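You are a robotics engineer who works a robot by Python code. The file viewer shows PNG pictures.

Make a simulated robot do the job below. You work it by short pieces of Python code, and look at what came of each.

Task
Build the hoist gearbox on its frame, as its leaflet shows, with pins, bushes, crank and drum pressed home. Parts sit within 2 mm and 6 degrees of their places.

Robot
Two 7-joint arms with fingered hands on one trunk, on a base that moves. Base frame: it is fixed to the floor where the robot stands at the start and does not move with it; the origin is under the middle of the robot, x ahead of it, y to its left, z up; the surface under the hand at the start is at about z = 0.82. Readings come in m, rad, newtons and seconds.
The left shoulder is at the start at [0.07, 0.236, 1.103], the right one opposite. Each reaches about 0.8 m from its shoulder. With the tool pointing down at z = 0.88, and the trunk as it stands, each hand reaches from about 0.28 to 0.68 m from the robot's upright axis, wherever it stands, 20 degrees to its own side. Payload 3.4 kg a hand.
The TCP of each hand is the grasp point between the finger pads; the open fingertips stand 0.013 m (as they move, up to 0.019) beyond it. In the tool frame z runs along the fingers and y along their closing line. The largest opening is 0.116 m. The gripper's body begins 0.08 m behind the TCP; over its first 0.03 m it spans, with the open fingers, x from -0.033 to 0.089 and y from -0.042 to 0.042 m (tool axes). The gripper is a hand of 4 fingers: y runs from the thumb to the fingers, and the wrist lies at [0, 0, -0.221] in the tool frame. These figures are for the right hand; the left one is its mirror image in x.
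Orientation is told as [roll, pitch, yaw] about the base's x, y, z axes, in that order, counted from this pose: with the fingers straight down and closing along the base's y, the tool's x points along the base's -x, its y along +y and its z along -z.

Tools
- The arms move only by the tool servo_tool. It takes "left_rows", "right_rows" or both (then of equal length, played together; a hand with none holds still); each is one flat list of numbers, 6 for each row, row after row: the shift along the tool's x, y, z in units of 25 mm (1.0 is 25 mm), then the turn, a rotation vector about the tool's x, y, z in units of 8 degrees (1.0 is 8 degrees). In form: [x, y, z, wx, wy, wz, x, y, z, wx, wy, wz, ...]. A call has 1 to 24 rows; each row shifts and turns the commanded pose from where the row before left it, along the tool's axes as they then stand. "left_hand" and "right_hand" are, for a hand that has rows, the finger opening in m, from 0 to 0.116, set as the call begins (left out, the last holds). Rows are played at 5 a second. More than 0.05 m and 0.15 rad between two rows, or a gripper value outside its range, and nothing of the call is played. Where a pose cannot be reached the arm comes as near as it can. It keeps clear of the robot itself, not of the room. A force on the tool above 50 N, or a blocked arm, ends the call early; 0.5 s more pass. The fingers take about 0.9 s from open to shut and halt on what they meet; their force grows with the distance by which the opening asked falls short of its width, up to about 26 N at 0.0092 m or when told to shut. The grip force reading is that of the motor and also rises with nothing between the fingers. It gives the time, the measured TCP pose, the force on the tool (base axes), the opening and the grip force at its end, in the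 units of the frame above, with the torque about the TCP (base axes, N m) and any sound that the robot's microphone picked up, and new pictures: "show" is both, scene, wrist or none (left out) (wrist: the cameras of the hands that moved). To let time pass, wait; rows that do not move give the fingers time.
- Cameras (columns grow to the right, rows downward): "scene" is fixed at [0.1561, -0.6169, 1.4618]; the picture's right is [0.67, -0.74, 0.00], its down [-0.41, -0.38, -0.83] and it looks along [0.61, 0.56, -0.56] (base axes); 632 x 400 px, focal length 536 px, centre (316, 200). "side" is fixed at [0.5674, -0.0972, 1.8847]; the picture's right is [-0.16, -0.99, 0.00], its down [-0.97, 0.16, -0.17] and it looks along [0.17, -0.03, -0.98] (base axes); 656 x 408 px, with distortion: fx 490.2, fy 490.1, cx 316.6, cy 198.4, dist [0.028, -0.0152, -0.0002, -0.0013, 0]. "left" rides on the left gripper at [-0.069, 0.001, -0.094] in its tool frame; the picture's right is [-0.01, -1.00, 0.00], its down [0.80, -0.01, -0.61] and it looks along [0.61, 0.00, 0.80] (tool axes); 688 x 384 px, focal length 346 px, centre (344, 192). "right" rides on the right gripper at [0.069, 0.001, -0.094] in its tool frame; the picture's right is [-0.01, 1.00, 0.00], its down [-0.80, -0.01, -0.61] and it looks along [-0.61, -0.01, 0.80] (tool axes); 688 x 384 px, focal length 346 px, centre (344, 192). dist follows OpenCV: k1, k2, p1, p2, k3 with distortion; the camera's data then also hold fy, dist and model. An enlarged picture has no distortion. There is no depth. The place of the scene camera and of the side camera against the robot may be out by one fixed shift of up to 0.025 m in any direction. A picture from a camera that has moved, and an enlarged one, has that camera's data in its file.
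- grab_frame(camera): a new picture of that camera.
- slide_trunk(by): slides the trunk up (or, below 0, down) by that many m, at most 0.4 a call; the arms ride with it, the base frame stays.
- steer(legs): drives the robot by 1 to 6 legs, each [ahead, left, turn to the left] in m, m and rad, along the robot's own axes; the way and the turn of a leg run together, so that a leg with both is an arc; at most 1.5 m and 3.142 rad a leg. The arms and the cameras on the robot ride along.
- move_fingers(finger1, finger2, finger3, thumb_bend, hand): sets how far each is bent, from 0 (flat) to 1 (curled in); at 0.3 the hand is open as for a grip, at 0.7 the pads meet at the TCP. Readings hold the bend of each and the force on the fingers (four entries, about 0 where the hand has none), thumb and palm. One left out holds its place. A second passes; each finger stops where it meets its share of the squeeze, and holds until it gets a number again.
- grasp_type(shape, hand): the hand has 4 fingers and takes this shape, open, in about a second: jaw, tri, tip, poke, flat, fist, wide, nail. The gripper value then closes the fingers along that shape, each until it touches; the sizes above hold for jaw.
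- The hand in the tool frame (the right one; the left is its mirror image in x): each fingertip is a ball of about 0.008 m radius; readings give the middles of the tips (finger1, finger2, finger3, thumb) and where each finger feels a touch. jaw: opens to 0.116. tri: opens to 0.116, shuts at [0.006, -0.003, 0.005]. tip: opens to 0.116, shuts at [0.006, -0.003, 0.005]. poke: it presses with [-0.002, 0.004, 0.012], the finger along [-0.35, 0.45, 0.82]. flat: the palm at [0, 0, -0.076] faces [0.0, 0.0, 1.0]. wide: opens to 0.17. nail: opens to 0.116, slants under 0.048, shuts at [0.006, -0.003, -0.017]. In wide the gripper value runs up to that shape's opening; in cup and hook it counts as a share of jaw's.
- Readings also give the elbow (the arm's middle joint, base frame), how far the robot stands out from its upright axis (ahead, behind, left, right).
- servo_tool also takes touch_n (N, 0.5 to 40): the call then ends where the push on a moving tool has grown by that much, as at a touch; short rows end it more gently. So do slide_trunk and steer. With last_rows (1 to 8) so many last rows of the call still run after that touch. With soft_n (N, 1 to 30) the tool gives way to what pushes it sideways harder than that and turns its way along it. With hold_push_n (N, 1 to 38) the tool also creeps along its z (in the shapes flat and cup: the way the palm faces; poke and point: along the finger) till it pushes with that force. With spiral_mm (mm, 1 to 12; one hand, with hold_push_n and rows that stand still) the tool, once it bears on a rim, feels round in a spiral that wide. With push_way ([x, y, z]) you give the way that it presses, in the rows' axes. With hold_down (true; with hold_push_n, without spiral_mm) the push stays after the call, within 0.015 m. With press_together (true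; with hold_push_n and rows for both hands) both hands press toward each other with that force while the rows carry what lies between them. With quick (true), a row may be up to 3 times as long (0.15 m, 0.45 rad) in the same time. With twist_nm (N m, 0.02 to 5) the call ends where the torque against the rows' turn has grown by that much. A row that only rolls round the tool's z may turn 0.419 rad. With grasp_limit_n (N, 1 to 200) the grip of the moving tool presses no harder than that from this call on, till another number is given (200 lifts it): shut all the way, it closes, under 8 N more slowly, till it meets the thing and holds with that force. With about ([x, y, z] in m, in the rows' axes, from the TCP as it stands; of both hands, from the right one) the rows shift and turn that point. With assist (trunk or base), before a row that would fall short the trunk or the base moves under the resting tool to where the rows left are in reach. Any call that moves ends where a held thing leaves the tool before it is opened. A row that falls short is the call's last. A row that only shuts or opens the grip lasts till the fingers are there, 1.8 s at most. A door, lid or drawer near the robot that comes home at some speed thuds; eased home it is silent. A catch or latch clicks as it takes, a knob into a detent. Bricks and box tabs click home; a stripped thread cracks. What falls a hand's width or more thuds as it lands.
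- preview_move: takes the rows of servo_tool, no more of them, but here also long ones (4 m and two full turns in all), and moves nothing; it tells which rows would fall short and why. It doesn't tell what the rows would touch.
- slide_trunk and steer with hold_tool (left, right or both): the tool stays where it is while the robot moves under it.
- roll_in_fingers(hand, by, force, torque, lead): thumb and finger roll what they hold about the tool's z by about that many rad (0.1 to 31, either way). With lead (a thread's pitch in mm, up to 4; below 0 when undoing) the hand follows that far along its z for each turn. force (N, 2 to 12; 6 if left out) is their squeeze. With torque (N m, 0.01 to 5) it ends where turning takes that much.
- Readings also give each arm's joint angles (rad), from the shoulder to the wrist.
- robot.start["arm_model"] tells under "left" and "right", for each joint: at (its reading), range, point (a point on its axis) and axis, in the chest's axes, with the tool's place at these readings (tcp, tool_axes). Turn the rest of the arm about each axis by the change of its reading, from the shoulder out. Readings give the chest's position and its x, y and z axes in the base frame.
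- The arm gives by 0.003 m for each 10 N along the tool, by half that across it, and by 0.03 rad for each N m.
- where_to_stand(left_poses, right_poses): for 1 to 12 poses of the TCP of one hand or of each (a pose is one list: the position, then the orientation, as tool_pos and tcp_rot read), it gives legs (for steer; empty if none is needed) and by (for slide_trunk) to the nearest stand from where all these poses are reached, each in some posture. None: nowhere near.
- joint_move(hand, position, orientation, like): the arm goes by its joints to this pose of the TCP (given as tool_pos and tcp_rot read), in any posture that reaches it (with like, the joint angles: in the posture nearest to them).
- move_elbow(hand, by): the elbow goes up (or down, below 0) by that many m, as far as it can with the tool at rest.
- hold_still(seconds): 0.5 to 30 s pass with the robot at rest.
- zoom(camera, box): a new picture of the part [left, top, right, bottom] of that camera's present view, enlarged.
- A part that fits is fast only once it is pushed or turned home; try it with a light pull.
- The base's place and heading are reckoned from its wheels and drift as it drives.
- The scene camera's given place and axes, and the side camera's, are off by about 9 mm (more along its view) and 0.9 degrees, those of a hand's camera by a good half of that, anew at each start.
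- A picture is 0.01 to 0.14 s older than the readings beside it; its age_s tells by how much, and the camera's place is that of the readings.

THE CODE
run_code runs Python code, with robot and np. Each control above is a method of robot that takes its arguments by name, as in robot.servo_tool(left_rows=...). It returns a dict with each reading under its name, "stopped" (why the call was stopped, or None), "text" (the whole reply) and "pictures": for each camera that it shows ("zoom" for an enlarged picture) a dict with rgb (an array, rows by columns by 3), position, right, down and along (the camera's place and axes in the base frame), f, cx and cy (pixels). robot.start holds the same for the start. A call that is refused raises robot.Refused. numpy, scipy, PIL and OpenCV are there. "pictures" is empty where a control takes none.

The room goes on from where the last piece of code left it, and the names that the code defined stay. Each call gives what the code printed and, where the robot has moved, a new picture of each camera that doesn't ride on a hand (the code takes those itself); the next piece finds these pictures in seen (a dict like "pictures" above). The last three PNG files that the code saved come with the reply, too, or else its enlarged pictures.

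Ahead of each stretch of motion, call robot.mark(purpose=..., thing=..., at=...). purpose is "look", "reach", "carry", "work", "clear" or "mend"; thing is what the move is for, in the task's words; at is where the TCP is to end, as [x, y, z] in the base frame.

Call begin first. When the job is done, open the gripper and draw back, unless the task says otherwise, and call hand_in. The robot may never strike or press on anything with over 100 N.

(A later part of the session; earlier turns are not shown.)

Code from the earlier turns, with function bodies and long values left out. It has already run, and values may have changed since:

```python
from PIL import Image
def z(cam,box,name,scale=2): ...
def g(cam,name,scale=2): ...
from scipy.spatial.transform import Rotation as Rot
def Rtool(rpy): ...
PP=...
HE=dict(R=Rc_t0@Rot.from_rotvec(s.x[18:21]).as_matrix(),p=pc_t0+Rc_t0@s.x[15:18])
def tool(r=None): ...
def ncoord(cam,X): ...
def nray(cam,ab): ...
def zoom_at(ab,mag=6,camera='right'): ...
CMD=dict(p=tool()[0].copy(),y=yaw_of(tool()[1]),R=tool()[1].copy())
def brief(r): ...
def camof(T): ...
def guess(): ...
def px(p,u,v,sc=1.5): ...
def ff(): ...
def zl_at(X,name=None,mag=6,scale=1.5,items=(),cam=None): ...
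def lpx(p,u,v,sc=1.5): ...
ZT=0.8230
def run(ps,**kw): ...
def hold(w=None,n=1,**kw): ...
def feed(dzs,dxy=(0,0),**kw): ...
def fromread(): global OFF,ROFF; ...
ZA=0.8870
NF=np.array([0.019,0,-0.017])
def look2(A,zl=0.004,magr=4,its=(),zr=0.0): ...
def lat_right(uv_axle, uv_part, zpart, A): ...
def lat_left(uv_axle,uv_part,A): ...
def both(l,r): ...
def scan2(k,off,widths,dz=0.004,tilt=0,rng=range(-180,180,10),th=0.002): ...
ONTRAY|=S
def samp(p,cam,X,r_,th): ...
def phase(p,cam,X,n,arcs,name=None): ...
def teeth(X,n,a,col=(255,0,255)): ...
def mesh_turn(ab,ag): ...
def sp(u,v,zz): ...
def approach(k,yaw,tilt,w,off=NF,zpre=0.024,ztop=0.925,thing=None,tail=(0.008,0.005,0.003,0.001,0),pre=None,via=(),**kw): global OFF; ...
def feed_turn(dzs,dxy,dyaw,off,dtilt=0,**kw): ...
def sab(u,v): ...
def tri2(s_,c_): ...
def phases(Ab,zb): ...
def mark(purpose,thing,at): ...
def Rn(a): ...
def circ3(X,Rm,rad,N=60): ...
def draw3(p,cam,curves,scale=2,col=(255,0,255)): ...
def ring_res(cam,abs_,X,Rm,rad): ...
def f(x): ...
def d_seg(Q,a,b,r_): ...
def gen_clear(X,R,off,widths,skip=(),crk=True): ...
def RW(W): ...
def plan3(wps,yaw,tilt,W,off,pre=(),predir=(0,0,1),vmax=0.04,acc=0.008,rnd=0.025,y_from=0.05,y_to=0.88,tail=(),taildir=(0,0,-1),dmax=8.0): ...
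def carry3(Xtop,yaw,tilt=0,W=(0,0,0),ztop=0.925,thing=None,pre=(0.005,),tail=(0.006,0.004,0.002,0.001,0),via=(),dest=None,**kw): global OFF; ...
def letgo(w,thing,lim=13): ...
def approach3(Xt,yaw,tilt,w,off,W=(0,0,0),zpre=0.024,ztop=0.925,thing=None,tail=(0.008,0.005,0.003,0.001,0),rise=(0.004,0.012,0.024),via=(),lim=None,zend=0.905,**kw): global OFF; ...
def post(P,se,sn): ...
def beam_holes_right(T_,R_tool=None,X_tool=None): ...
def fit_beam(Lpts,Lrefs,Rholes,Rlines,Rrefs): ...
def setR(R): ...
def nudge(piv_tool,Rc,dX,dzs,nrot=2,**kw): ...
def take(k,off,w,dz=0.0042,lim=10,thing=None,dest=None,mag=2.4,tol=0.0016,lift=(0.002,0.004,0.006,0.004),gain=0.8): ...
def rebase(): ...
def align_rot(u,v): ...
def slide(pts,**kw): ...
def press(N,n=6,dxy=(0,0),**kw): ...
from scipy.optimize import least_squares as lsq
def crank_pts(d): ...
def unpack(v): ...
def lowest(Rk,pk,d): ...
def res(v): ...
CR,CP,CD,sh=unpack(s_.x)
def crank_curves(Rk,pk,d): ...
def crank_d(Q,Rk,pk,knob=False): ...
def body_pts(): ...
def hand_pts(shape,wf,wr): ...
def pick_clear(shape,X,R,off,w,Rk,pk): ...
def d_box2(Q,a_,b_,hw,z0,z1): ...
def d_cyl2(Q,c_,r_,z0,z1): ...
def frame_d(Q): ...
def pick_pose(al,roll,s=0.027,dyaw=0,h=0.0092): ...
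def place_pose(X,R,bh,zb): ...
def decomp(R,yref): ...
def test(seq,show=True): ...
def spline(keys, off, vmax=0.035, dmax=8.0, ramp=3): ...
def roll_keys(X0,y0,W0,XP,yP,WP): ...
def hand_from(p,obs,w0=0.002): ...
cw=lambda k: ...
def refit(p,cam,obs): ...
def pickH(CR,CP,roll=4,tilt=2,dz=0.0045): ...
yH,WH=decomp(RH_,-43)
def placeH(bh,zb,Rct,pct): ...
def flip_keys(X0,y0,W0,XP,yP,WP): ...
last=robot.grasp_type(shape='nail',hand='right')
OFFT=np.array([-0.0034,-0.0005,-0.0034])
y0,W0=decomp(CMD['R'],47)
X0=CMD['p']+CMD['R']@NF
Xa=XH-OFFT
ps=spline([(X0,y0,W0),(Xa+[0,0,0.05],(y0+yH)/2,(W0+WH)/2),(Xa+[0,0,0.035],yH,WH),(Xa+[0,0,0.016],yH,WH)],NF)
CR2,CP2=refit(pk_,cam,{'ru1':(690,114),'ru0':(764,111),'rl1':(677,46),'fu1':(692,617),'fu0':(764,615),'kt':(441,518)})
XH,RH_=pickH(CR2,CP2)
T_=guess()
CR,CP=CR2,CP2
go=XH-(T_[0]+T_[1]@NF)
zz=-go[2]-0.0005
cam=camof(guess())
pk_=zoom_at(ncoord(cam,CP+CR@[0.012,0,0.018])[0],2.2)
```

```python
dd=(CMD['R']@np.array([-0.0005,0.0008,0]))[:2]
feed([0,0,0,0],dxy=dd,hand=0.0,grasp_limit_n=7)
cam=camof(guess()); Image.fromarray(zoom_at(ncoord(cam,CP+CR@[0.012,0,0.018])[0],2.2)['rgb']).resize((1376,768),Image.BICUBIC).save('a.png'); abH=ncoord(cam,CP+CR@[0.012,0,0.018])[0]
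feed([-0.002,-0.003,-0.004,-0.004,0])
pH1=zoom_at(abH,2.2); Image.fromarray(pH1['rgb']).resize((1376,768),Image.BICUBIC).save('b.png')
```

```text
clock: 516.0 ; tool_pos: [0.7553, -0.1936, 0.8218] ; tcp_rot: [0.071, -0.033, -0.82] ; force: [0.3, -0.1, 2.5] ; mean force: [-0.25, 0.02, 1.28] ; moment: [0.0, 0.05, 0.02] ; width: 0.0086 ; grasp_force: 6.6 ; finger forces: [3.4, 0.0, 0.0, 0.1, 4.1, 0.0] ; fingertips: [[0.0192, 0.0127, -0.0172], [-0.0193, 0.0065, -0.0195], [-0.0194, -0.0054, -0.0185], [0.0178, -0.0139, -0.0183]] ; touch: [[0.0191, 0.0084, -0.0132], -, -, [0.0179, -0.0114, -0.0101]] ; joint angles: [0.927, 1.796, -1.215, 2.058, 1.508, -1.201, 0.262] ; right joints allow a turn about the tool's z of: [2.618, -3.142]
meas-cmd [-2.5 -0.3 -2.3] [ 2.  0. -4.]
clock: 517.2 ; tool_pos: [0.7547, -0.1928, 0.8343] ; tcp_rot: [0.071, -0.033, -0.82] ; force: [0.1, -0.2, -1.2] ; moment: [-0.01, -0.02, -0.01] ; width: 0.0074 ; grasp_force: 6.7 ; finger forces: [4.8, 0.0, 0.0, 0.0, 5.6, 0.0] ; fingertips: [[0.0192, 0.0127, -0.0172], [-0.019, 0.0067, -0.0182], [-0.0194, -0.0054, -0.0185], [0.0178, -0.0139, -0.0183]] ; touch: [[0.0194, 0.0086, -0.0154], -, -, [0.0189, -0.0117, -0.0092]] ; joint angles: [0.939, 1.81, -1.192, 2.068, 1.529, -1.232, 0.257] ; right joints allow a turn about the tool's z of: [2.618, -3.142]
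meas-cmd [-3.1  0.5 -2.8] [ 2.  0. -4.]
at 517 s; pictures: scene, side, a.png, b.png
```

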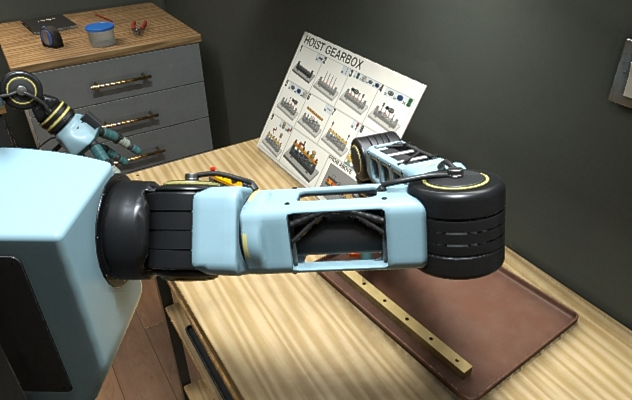

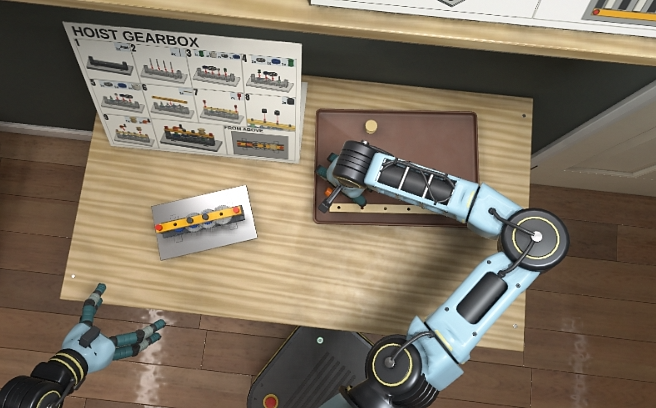

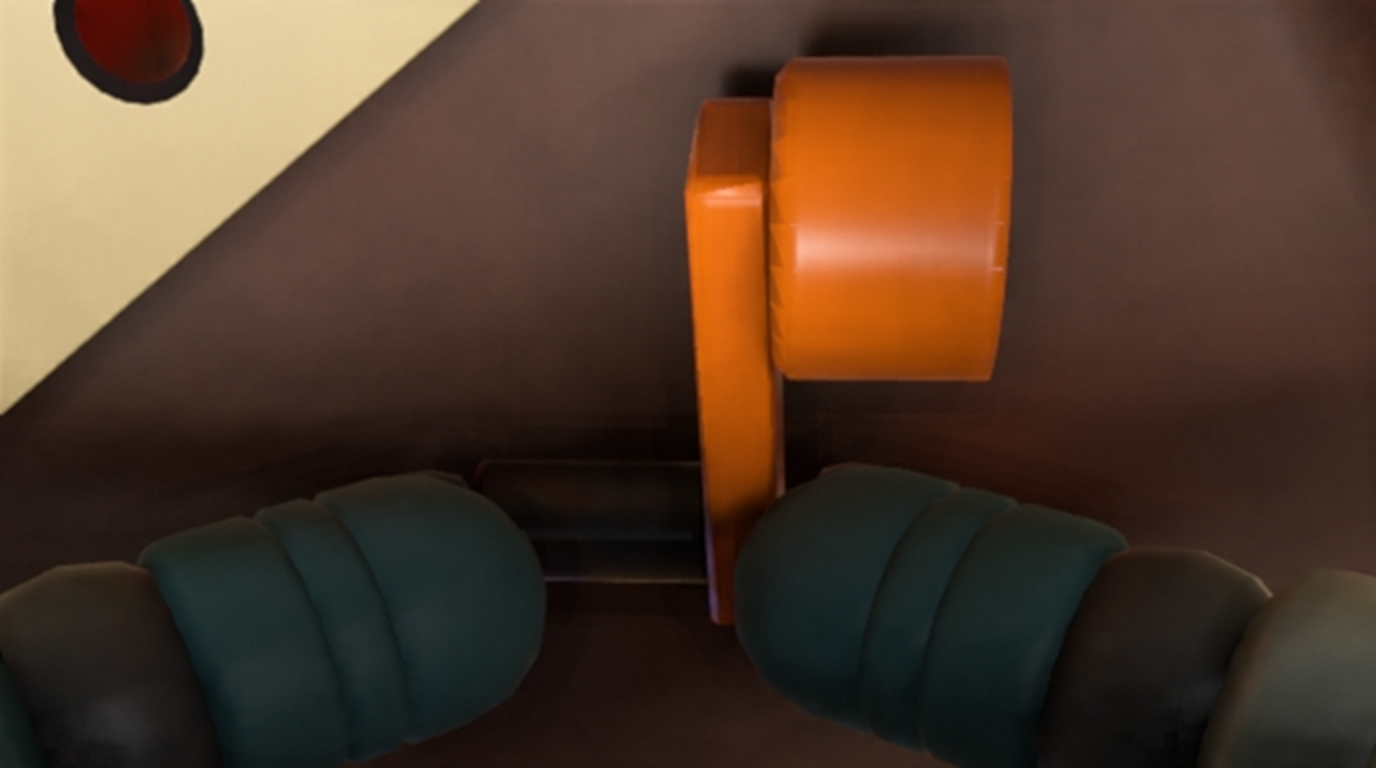

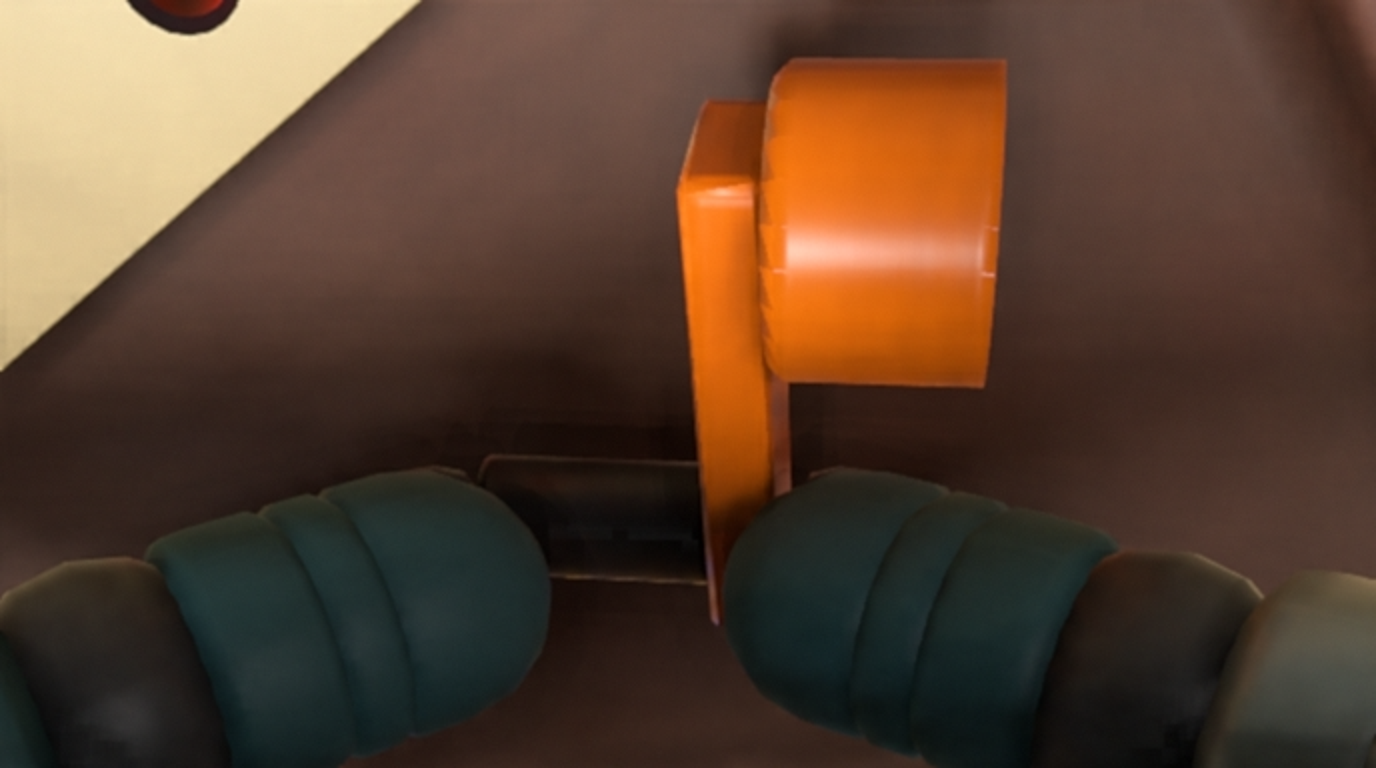

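```python
last=robot.hold_still(seconds=1.5); brief(last)
pH2=zoom_at(abH,2.2); Image.fromarray(pH2['rgb']).resize((1376,768),Image.BICUBIC).save('b.png')
pS=z('scene',[335,243,380,275],'a.png',2)
```

```text
clock: 518.7 ; tool_pos: [0.7547, -0.1927, 0.8343] ; tcp_rot: [0.071, -0.033, -0.82] ; force: [1.1, -0.7, 0.1] ; mean force: [-0.16, 0.04, -0.03] ; moment: [0.01, -0.01, 0.01] ; width: 0.0073 ; grasp_force: 7.0 ; finger forces: [4.3, 0.0, 0.0, 0.0, 5.7, 0.0] ; fingertips: [[0.0187, 0.013, -0.0166], [-0.0188, 0.0052, -0.0187], [-0.0194, -0.0054, -0.0185], [0.0191, -0.0138, -0.0179]] ; touch: [[0.0184, 0.0092, -0.013], -, -, [0.0195, -0.0111, -0.0103]] ; joint angles: [0.939, 1.81, -1.192, 2.068, 1.529, -1.232, 0.255]
at 519 s; pictures: scene, side, b.png, a.png
```

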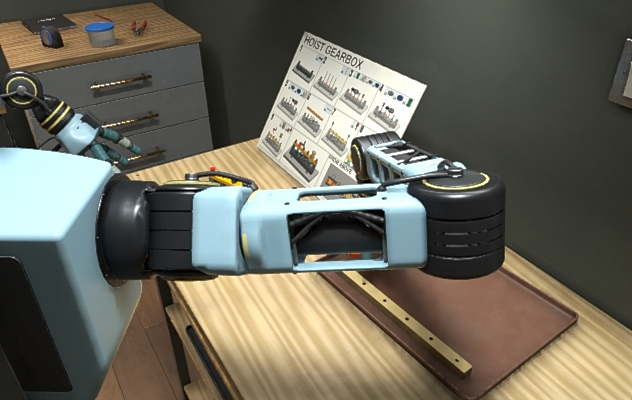

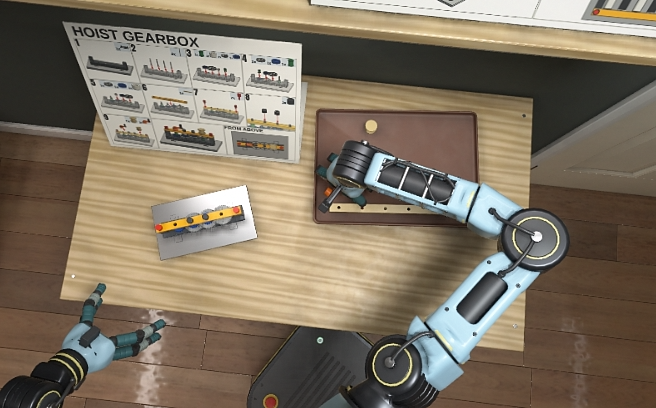

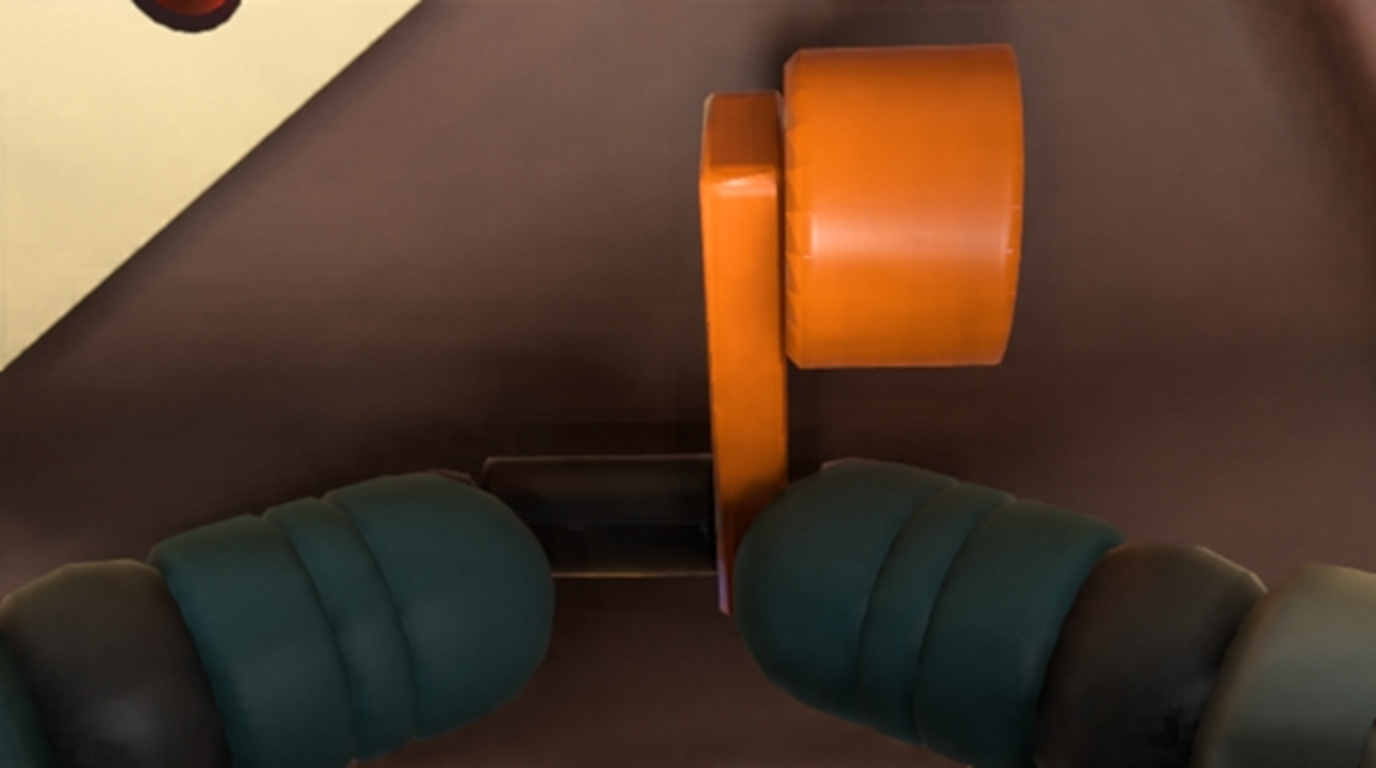

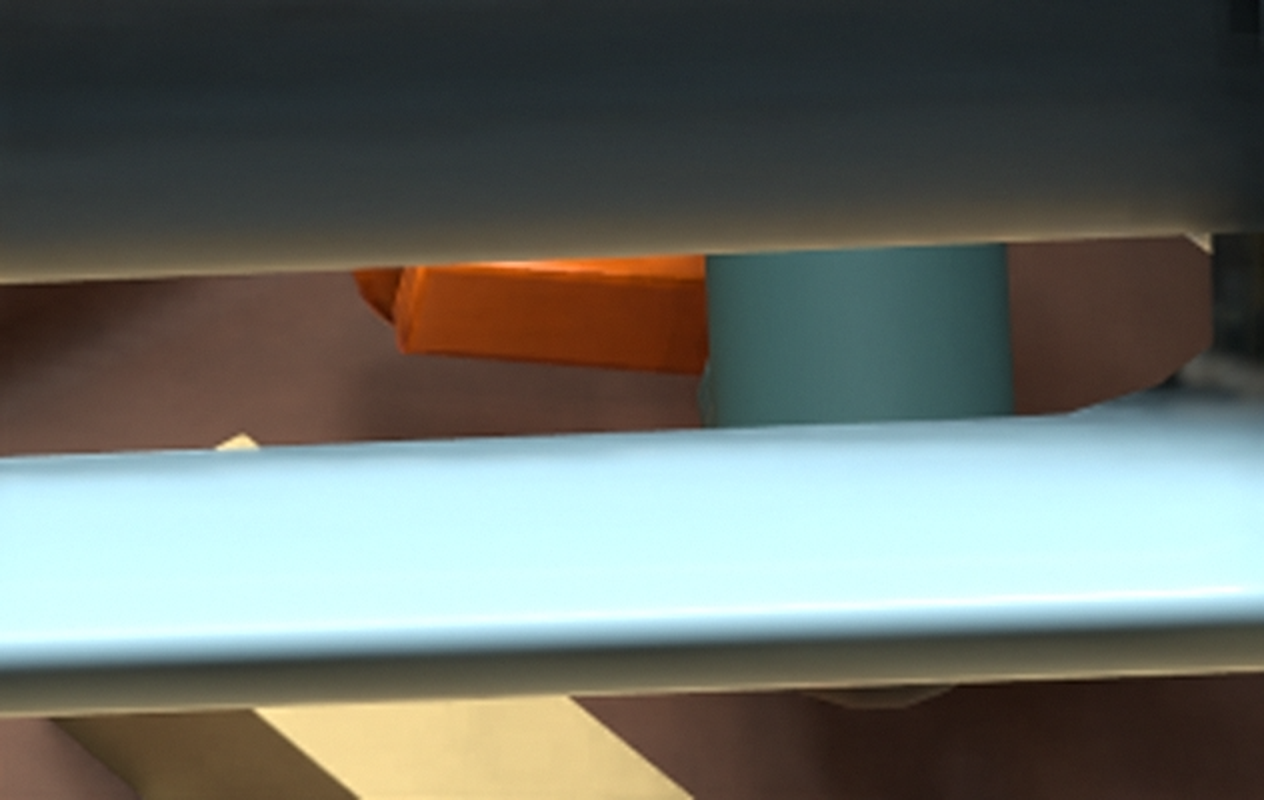

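```python
hold(n=4,grasp_limit_n=4.5); pH3=zoom_at(abH,2.2); Image.fromarray(pH3['rgb']).resize((1376,768),Image.BICUBIC).save('a.png')
last=robot.hold_still(seconds=1.2); brief(last)
pH4=zoom_at(abH,2.2); Image.fromarray(pH4['rgb']).resize((1376,768),Image.BICUBIC).save('b.png')
```

```text
clock: 519.9 ; tool_pos: [0.7547, -0.1927, 0.8343] ; tcp_rot: [0.071, -0.033, -0.82] ; force: [0.0, -1.0, 0.7] ; mean force: [0.08, -0.05, 0.01] ; moment: [-0.02, 0.01, -0.01] ; width: 0.0073 ; grasp_force: 4.2 ; finger forces: [3.4, 0.0, 0.1, 0.0, 4.5, 0.0] ; fingertips: [[0.0194, 0.0135, -0.0172], [-0.0189, 0.0069, -0.0184], [-0.0192, -0.0058, -0.0172], [0.0191, -0.0138, -0.0179]] ; touch: [[0.0181, 0.0096, -0.0126], -, -, [0.0194, -0.0107, -0.0106]] ; joint angles: [0.939, 1.81, -1.192, 2.068, 1.529, -1.232, 0.255] ; right joints allow a turn about the tool's z of: [2.618, -3.142]
meas-cmd [-3.1  0.6 -2.8] [ 2.  0. -4.]
clock: 521.1 ; tool_pos: [0.7547, -0.1927, 0.8343] ; tcp_rot: [0.071, -0.033, -0.82] ; force: [-0.2, 0.2, -0.6] ; mean force: [-0.12, -0.06, 0.46] ; moment: [-0.01, 0.01, 0.01] ; width: 0.007 ; grasp_force: 4.7 ; finger forces: [3.2, 0.0, 0.1, 0.0, 4.4, 0.0] ; fingertips: [[0.0194, 0.0135, -0.0172], [-0.0189, 0.0069, -0.0184], [-0.0192, -0.0058, -0.0172], [0.0191, -0.0138, -0.0179]] ; touch: [[0.0199, 0.008, -0.0126], -, -, [0.0194, -0.0108, -0.0096]] ; joint angles: [0.939, 1.81, -1.192, 2.068, 1.529, -1.232, 0.255]
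at 521 s; pictures: scene, side, a.png, b.png
```

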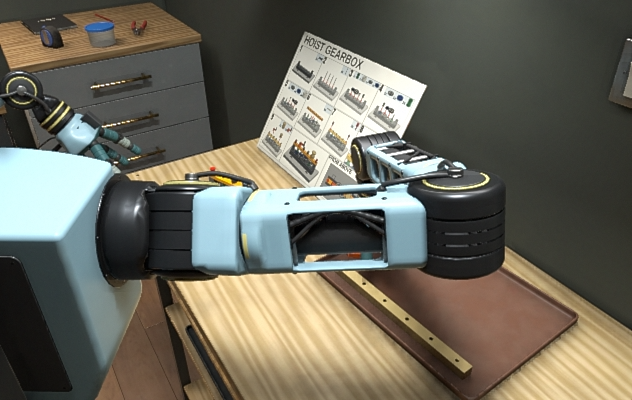

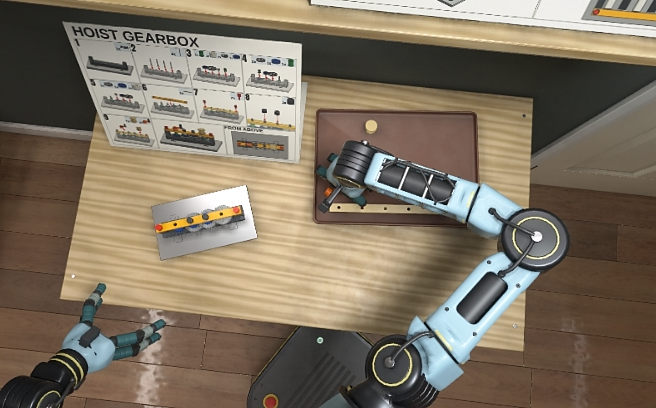

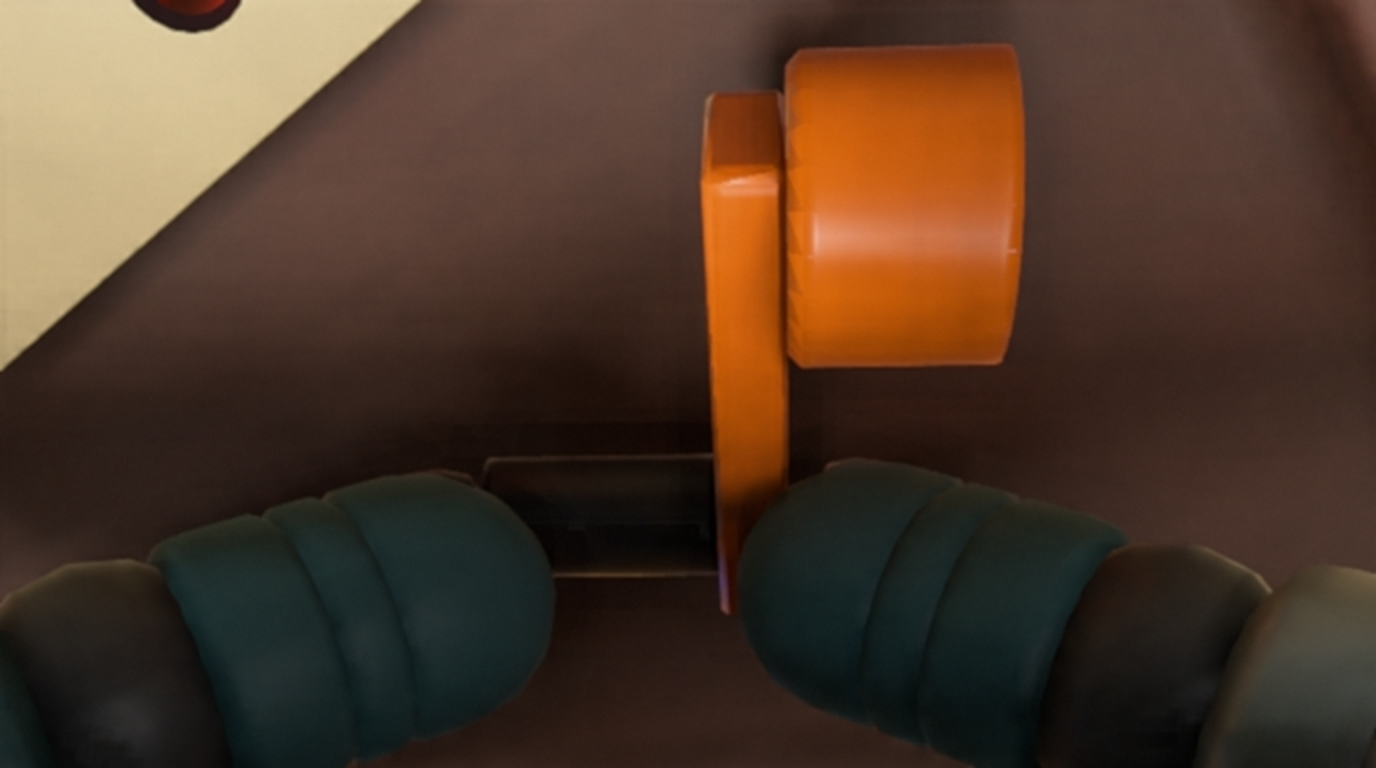

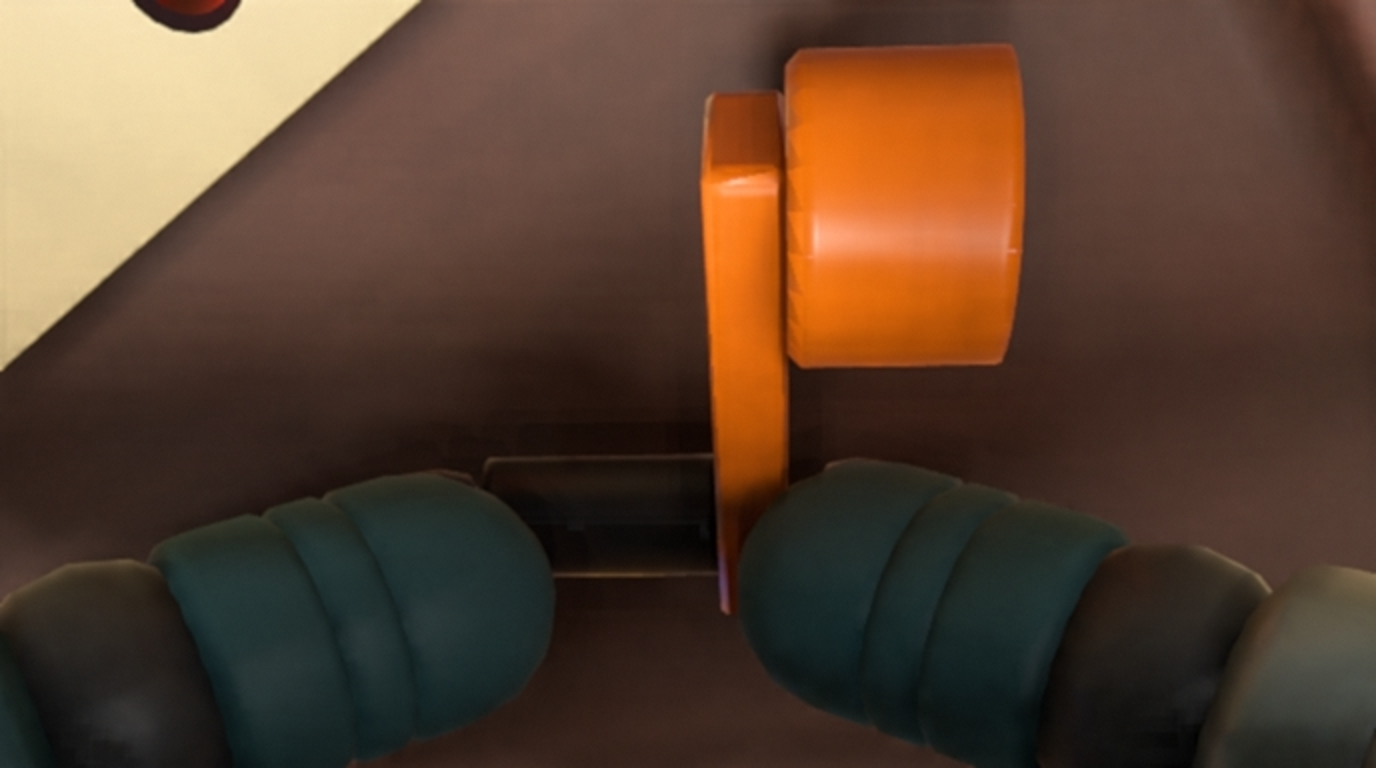

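```python
CAMT=(HE['R'],HE['p'])
DM=dict(x0=-5.0,x1=27.2,hw=4.8,z0=12.3,z1=16.6,kx=22.0,kz=32.5,rh=8.6,kr=3.95)
def feat_res(p,cam,Rk,pk,D,F,sc=2,left=False):
    d={k:v*1e-3 for k,v in D.items()}; P=crank_pts([d['x0'],d['x1'],d['hw'],d['z0'],d['z1'],d['kx'],d['kz']]); r=[]; f=lpx if left else px
    dist=np.linalg.norm(pk-cam[1])
    for k,uv in F:
        ab=f(p,*uv,sc); o,dv=nray(cam,ab)
        if k in P: r+=list((ncoord(cam,pk+Rk@np.array(P[k]))[0]-ab)*dist/0.0002)
        elif k in('hub','knob'):
            c=pk+Rk@[0 if k=='hub' else d['kx'],0,0]; n=np.cross(dv,Rk[:,2]); r.append((abs((c-o)@n)/np.linalg.norm(n)-d['rh' if k=='hub' else 'kr'])/0.00007)
        elif k in('hubbot','knobtip'):
            Q=circ3(pk+Rk@([0,0,0] if k=='hubbot' else [d['kx'],0,d['kz']]),Rk,d['rh']-0.0001 if k=='hubbot' else d['kr'],720); r.append(np.linalg.norm(ncoord(cam,Q)-ab,axis=1).min()*dist/0.0001)
        else:
            a_,b_=[ncoord(cam,pk+Rk@np.array(P[j]))[0] for j in k.split('-')]; t=(b_-a_)/np.linalg.norm(b_-a_); r.append(((ab-a_)@[-t[1],t[0]])*dist/0.0001)
    return r
FA=[('ru1',(741,166)),('ru0',(819,164)),('rl1',(731,94)),('fu1',(728,620)),('hub',(832,49)),('hub',(1035,47)),('hub',(830,366)),('hub',(1020,363)),('hubbot',(1063,185)),('hubbot',(1056,100)),('hubbot',(1052,290)),
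    ('knob',(500,464)),('knob',(725,459)),('knob',(500,586)),('knob',(725,581)),('knobtip',(491,520)),('ru0-fu0',(812,380)),('ru0-fu0',(806,480))]
FB=[('ru1',(702,180)),('ru0',(782,176)),('rl1',(708,94)),('rl0',(781,91)),('fu1',(720,612)),('hub',(802,48)),('hub',(1010,44)),('hub',(803,367)),('hub',(1000,364)),('hubbot',(1025,175)),('hubbot',(1021,90)),('hubbot',(1016,290)),
    ('knob',(495,458)),('knob',(712,454)),('knob',(558,577)),('knob',(715,575)),('knobtip',(483,468)),('ru1-fu1',(706,300)),('ru1-fu1',(711,420))]
# picture A: camera as it stood before closing
TA=(np.array([0.7551,-0.1931,0.8211])+[0.0004,0.0005,0],Rtool([0.071,-0.033,-0.82]))
RA0=TA[1].T@CR; pA0=TA[1].T@(CP-CR[:,2]*0.0008-TA[0]); ks=list(DM)
def un(v):
    D={k:DM[k]+x for k,x in zip(ks,v[12:])}; return RW(v[:3]*0.01)@RA0,pA0+v[3:6]*1e-3,RW(v[6:9]*0.01)@RA0,pA0+v[9:12]*1e-3,D
def rr_(v):
    RA,pA,RB,pB,D=un(v); zc=(TA[0]+TA[1]@(pA+RA@[0,0,0.006]))[2]-ZT-D['rh']*1e-3; ta=(TA[1]@RA)[2,2]
    return np.r_[feat_res(pk_,CAMT,RA,pA,D,FA),feat_res(pH4,CAMT,RB,pB,D,FB),v[12:]/0.4,zc/0.0006,ta/0.02]
s_=lsq(rr_,np.zeros(21),diff_step=None,x_scale=1.0); RA,pA,RB,pB,D=un(s_.x); print(s_.fun.round(1)); print({k:round(v,2) for k,v in D.items()})
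print('before\n',RA.round(3),(pA*1e3).round(2),'\nnow\n',RB.round(3),(pB*1e3).round(2),'knob tip',((pB+RB@[D['kx']*1e-3,0,D['kz']*1e-3])*1e3).round(2),'arm edge',((pB+RB@[D['kx']*1e-3,D['hw']*1e-3,D['z0']*1e-3])*1e3).round(2))
def curves(Rk,pk,D):
    d={k:v*1e-3 for k,v in D.items()}; out=crank_curves(Rk,pk,[d['x0'],d['x1'],d['hw'],d['z0'],d['z1'],d['kx'],d['kz']])
    out[0]=circ3(pk,Rk,d['rh']); out[1]=circ3(pk+Rk[:,2]*(d['z0']-0.001),Rk,d['rh']); return out
Image.fromarray(draw3(pH4,CAMT,curves(RB,pB,D),2,(0,255,255))).save('b.png')
```

```text
[ 0.4  0.9  1.5  1.1  0.7  0.1  1.6 -0.1  0.1 -0.3  0.1  0.6  0.7  0.9  0.4  0.1  0.5  0.1  0.2  1.  -0.6 -0.6  0.2 -1.4  0.9 -0.7 -1.5 -0.2 -0.5  0.2 -1.2
  0.5  0.4 -0.1 -0.8  0.   0.2  0.3  0.6 -0.1 -0.3 -0.5  0.4  1.   0.3 -0.5  0.2 -0.5 -0.3 -0.1 -0.   0.3 -0.2 -0.   0.3 -0.1 -1.7]
{'x0': np.float64(-4.92), 'x1': np.float64(26.98), 'hw': np.float64(4.66), 'z0': np.float64(12.26), 'z1': np.float64(16.59), 'kx': np.float64(22.14), 'kz': np.float64(32.41), 'rh': np.float64(8.6), 'kr': np.float64(4.07)}
before
 [[-0.99  -0.144  0.011]
 [-0.017  0.036 -0.999]
 [ 0.144 -0.989 -0.038]] [ 39.77  23.33 -10.31] 
now
 [[-0.982 -0.188 -0.007]
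 [ 0.007  0.002 -1.   ]
 [ 0.188 -0.982 -0.   ]] [ 40.49  20.86 -11.18] knob tip [ 18.53 -11.41  -7.02] arm edge [ 17.79   8.75 -11.59]
at 521 s; pictures: b.png
```

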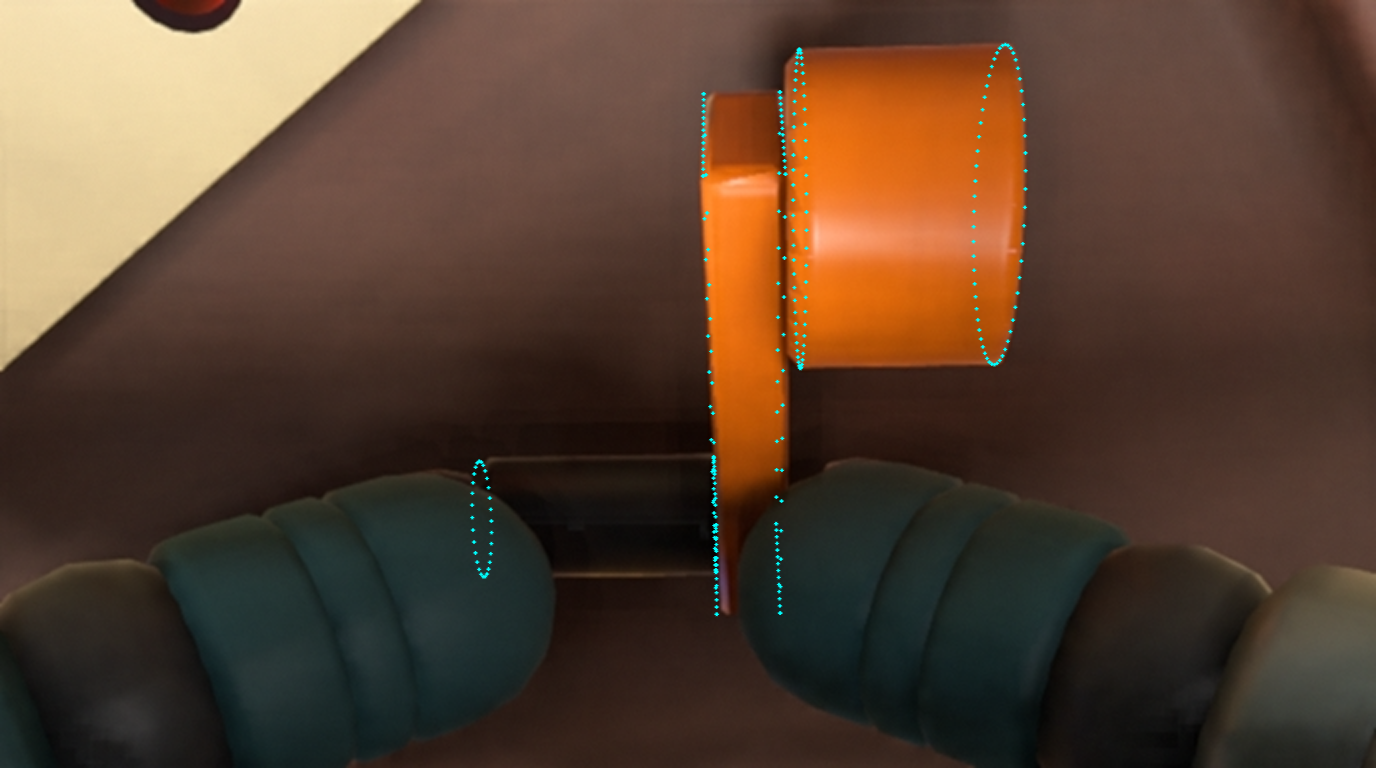

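```python
MEND=False; ONTRAY.discard('crank')
p_,RP=placeH(115,ZA+0.007,RB,pB); OFFF=np.array([-0.0015,0,-0.0034]); XP=p_+RP@NF-OFFF; yP,WP=decomp(RP,124)
destC=placeH(115,0.884,RB,pB)[0]; mark('carry','crank',destC)
ps=spline(flip_keys(CMD['p']+CMD['R']@NF,CMD['y'],CMD['W'],XP,yP,WP),NF); ps.append(ps[-1]); print(len(ps))
run(ps[:20]); print(last['right_elbow'])
if not last['stopped'] and min(ff()[0],ff()[4])>2 and last['right_elbow'][2]>0.98:
    run(ps[20:]); CMD['W']=WP.copy(); OFF=OFFF.copy(); fromread(); print(last['right_elbow'])
pH5=zoom_at(abH+[0.04,0],2.0); Image.fromarray(pH5['rgb']).resize((1376,768),Image.BICUBIC).save('b.png'); look2.l=zl_at(PP['A1']+[0,0,0.015],'a.png',5,2)
```

```text
32
clock: 522.4 ; tool_pos: [0.7582, -0.1881, 0.8688] ; tcp_rot: [0.067, -0.055, -0.595] ; force: [0.7, 1.0, -0.2] ; moment: [0.01, -0.01, 0.02] ; width: 0.0003 ; grasp_force: 2.6 ; finger forces: [0.1, 0.0, 0.0, 0.0, 0.0, 0.0] ; fingertips: [[0.0188, 0.0069, -0.017], [-0.019, 0.0065, -0.0153], [-0.0187, -0.0065, -0.0158], [0.0181, -0.0079, -0.0183]] ; joint angles: [0.965, 1.822, -1.1, 2.073, 1.581, -1.33, 0.023] ; right joints allow a turn about the tool's z of: [2.967, -2.967] ; stopped in row 5 (right hand): the held thing left the tool; the commanded pose is now the measured one
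meas-cmd [-1.9  2.  -1.1] [  468.   612. -2194.]
[0.547, -0.4269, 1.1415]
at 522 s; pictures: scene, side, b.png, a.png
```

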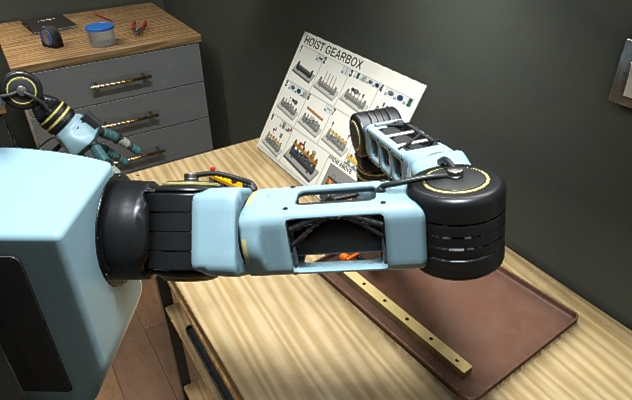

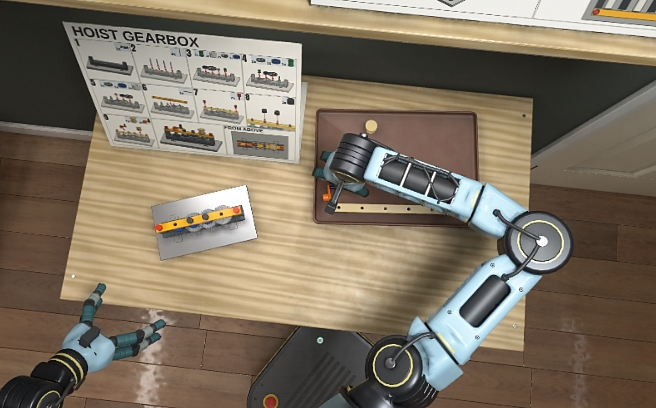

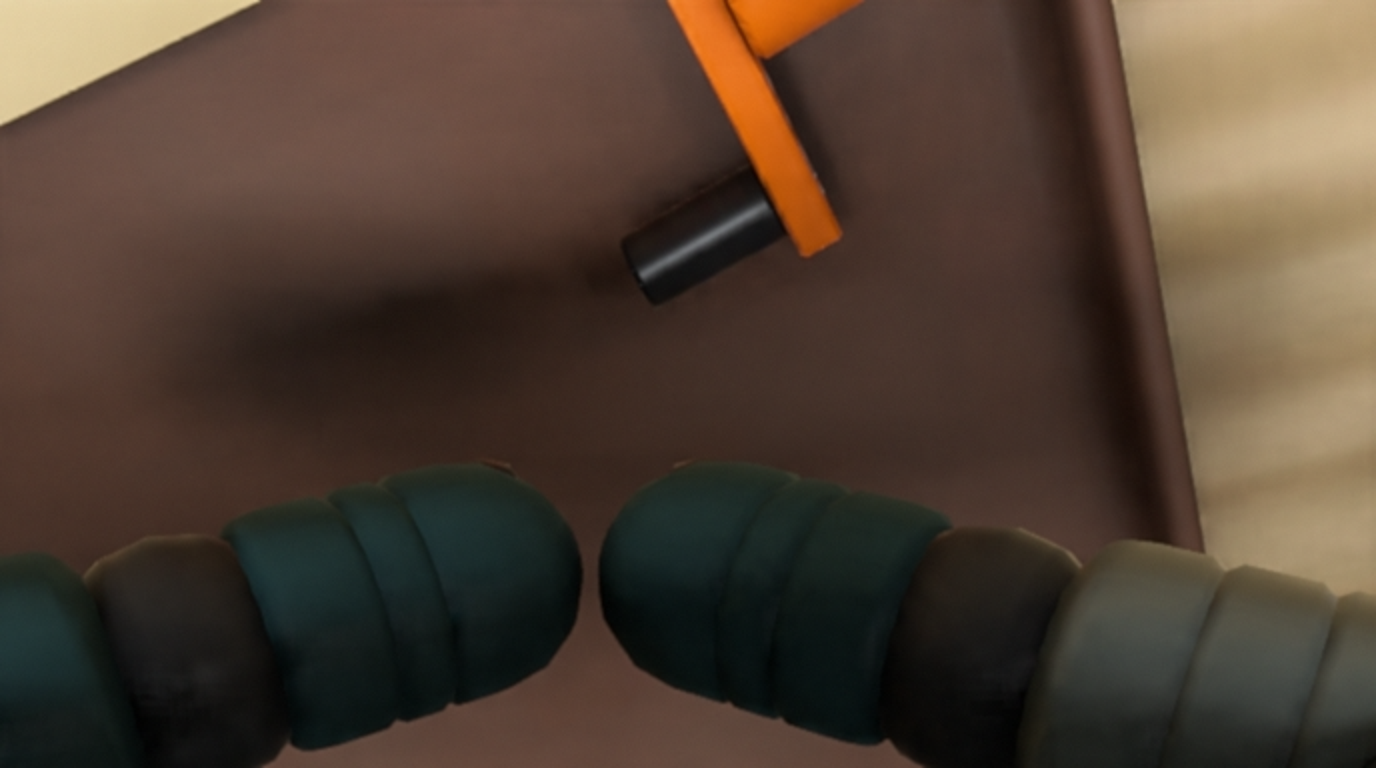

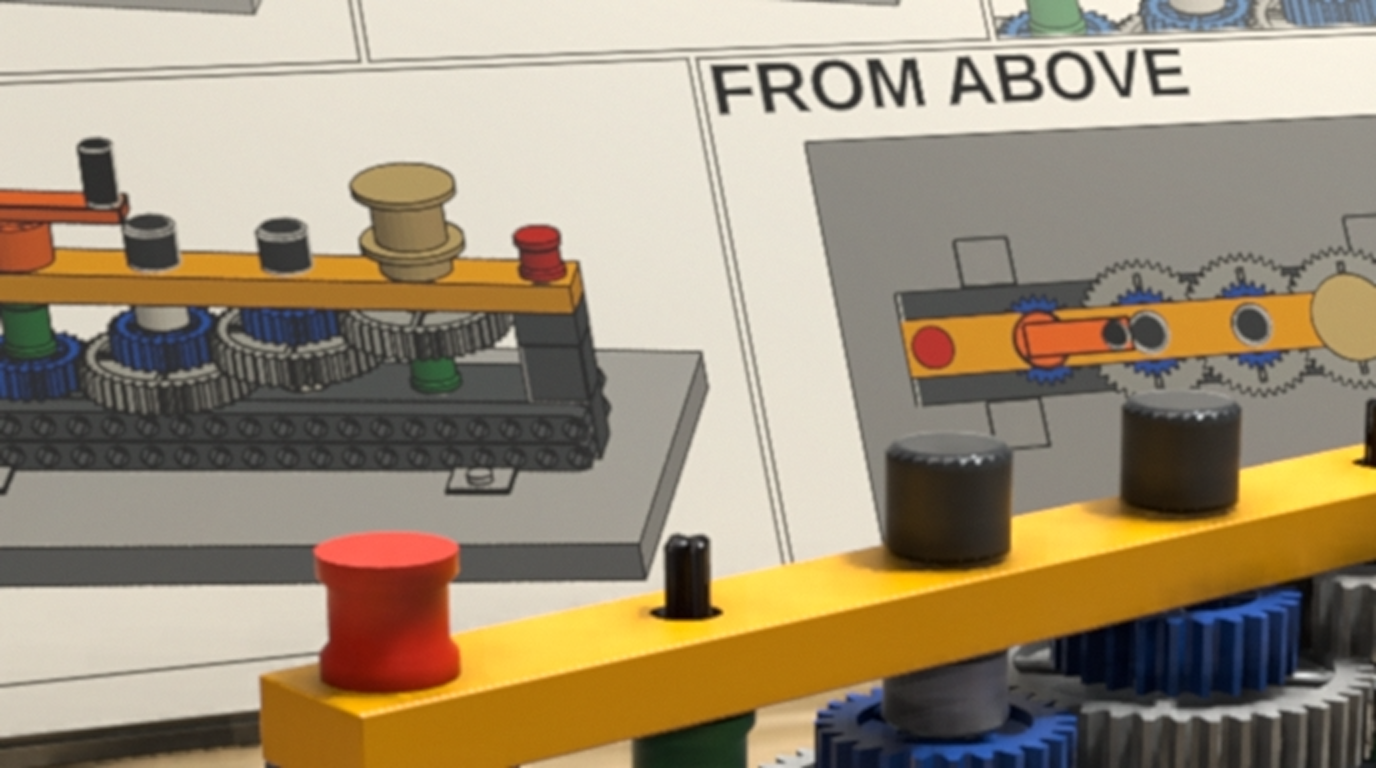

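```python
MEND=True; ONTRAY.add('crank')
p_,R=tool(); y_,W_=decomp(R,-34); CMD.update(p=p_+[0.003,0,0.0034],R=R,y=y_,t=0,W=W_); OFF=np.array([-0.0028,0.0003,-0.0034]); ROFF=np.eye(3); print(CMD)
pf=g('right','a.png',2); cam=camof(guess())
pk_=zoom_at(ncoord(cam,[0.735,-0.16,0.83])[0],3); Image.fromarray(pk_['rgb']).resize((1376,768),Image.BICUBIC).save('b.png')
ps_=z('side',[308,176,352,208],'c.png',2)
```

```text
{'p': array([ 0.7612, -0.1881,  0.8722]), 'y': np.float64(-33.985355227868595), 'R': array([[-0.82689624,  0.55620326,  0.08294906],
       [ 0.5596612 ,  0.8283533 ,  0.02470114],
       [-0.05497228,  0.06684865, -0.99624761]]), 't': 0, 'W': array([ 0.02473208, -0.08305297,  0.        ])}
at 522 s; pictures: a.png, b.png, c.png
```

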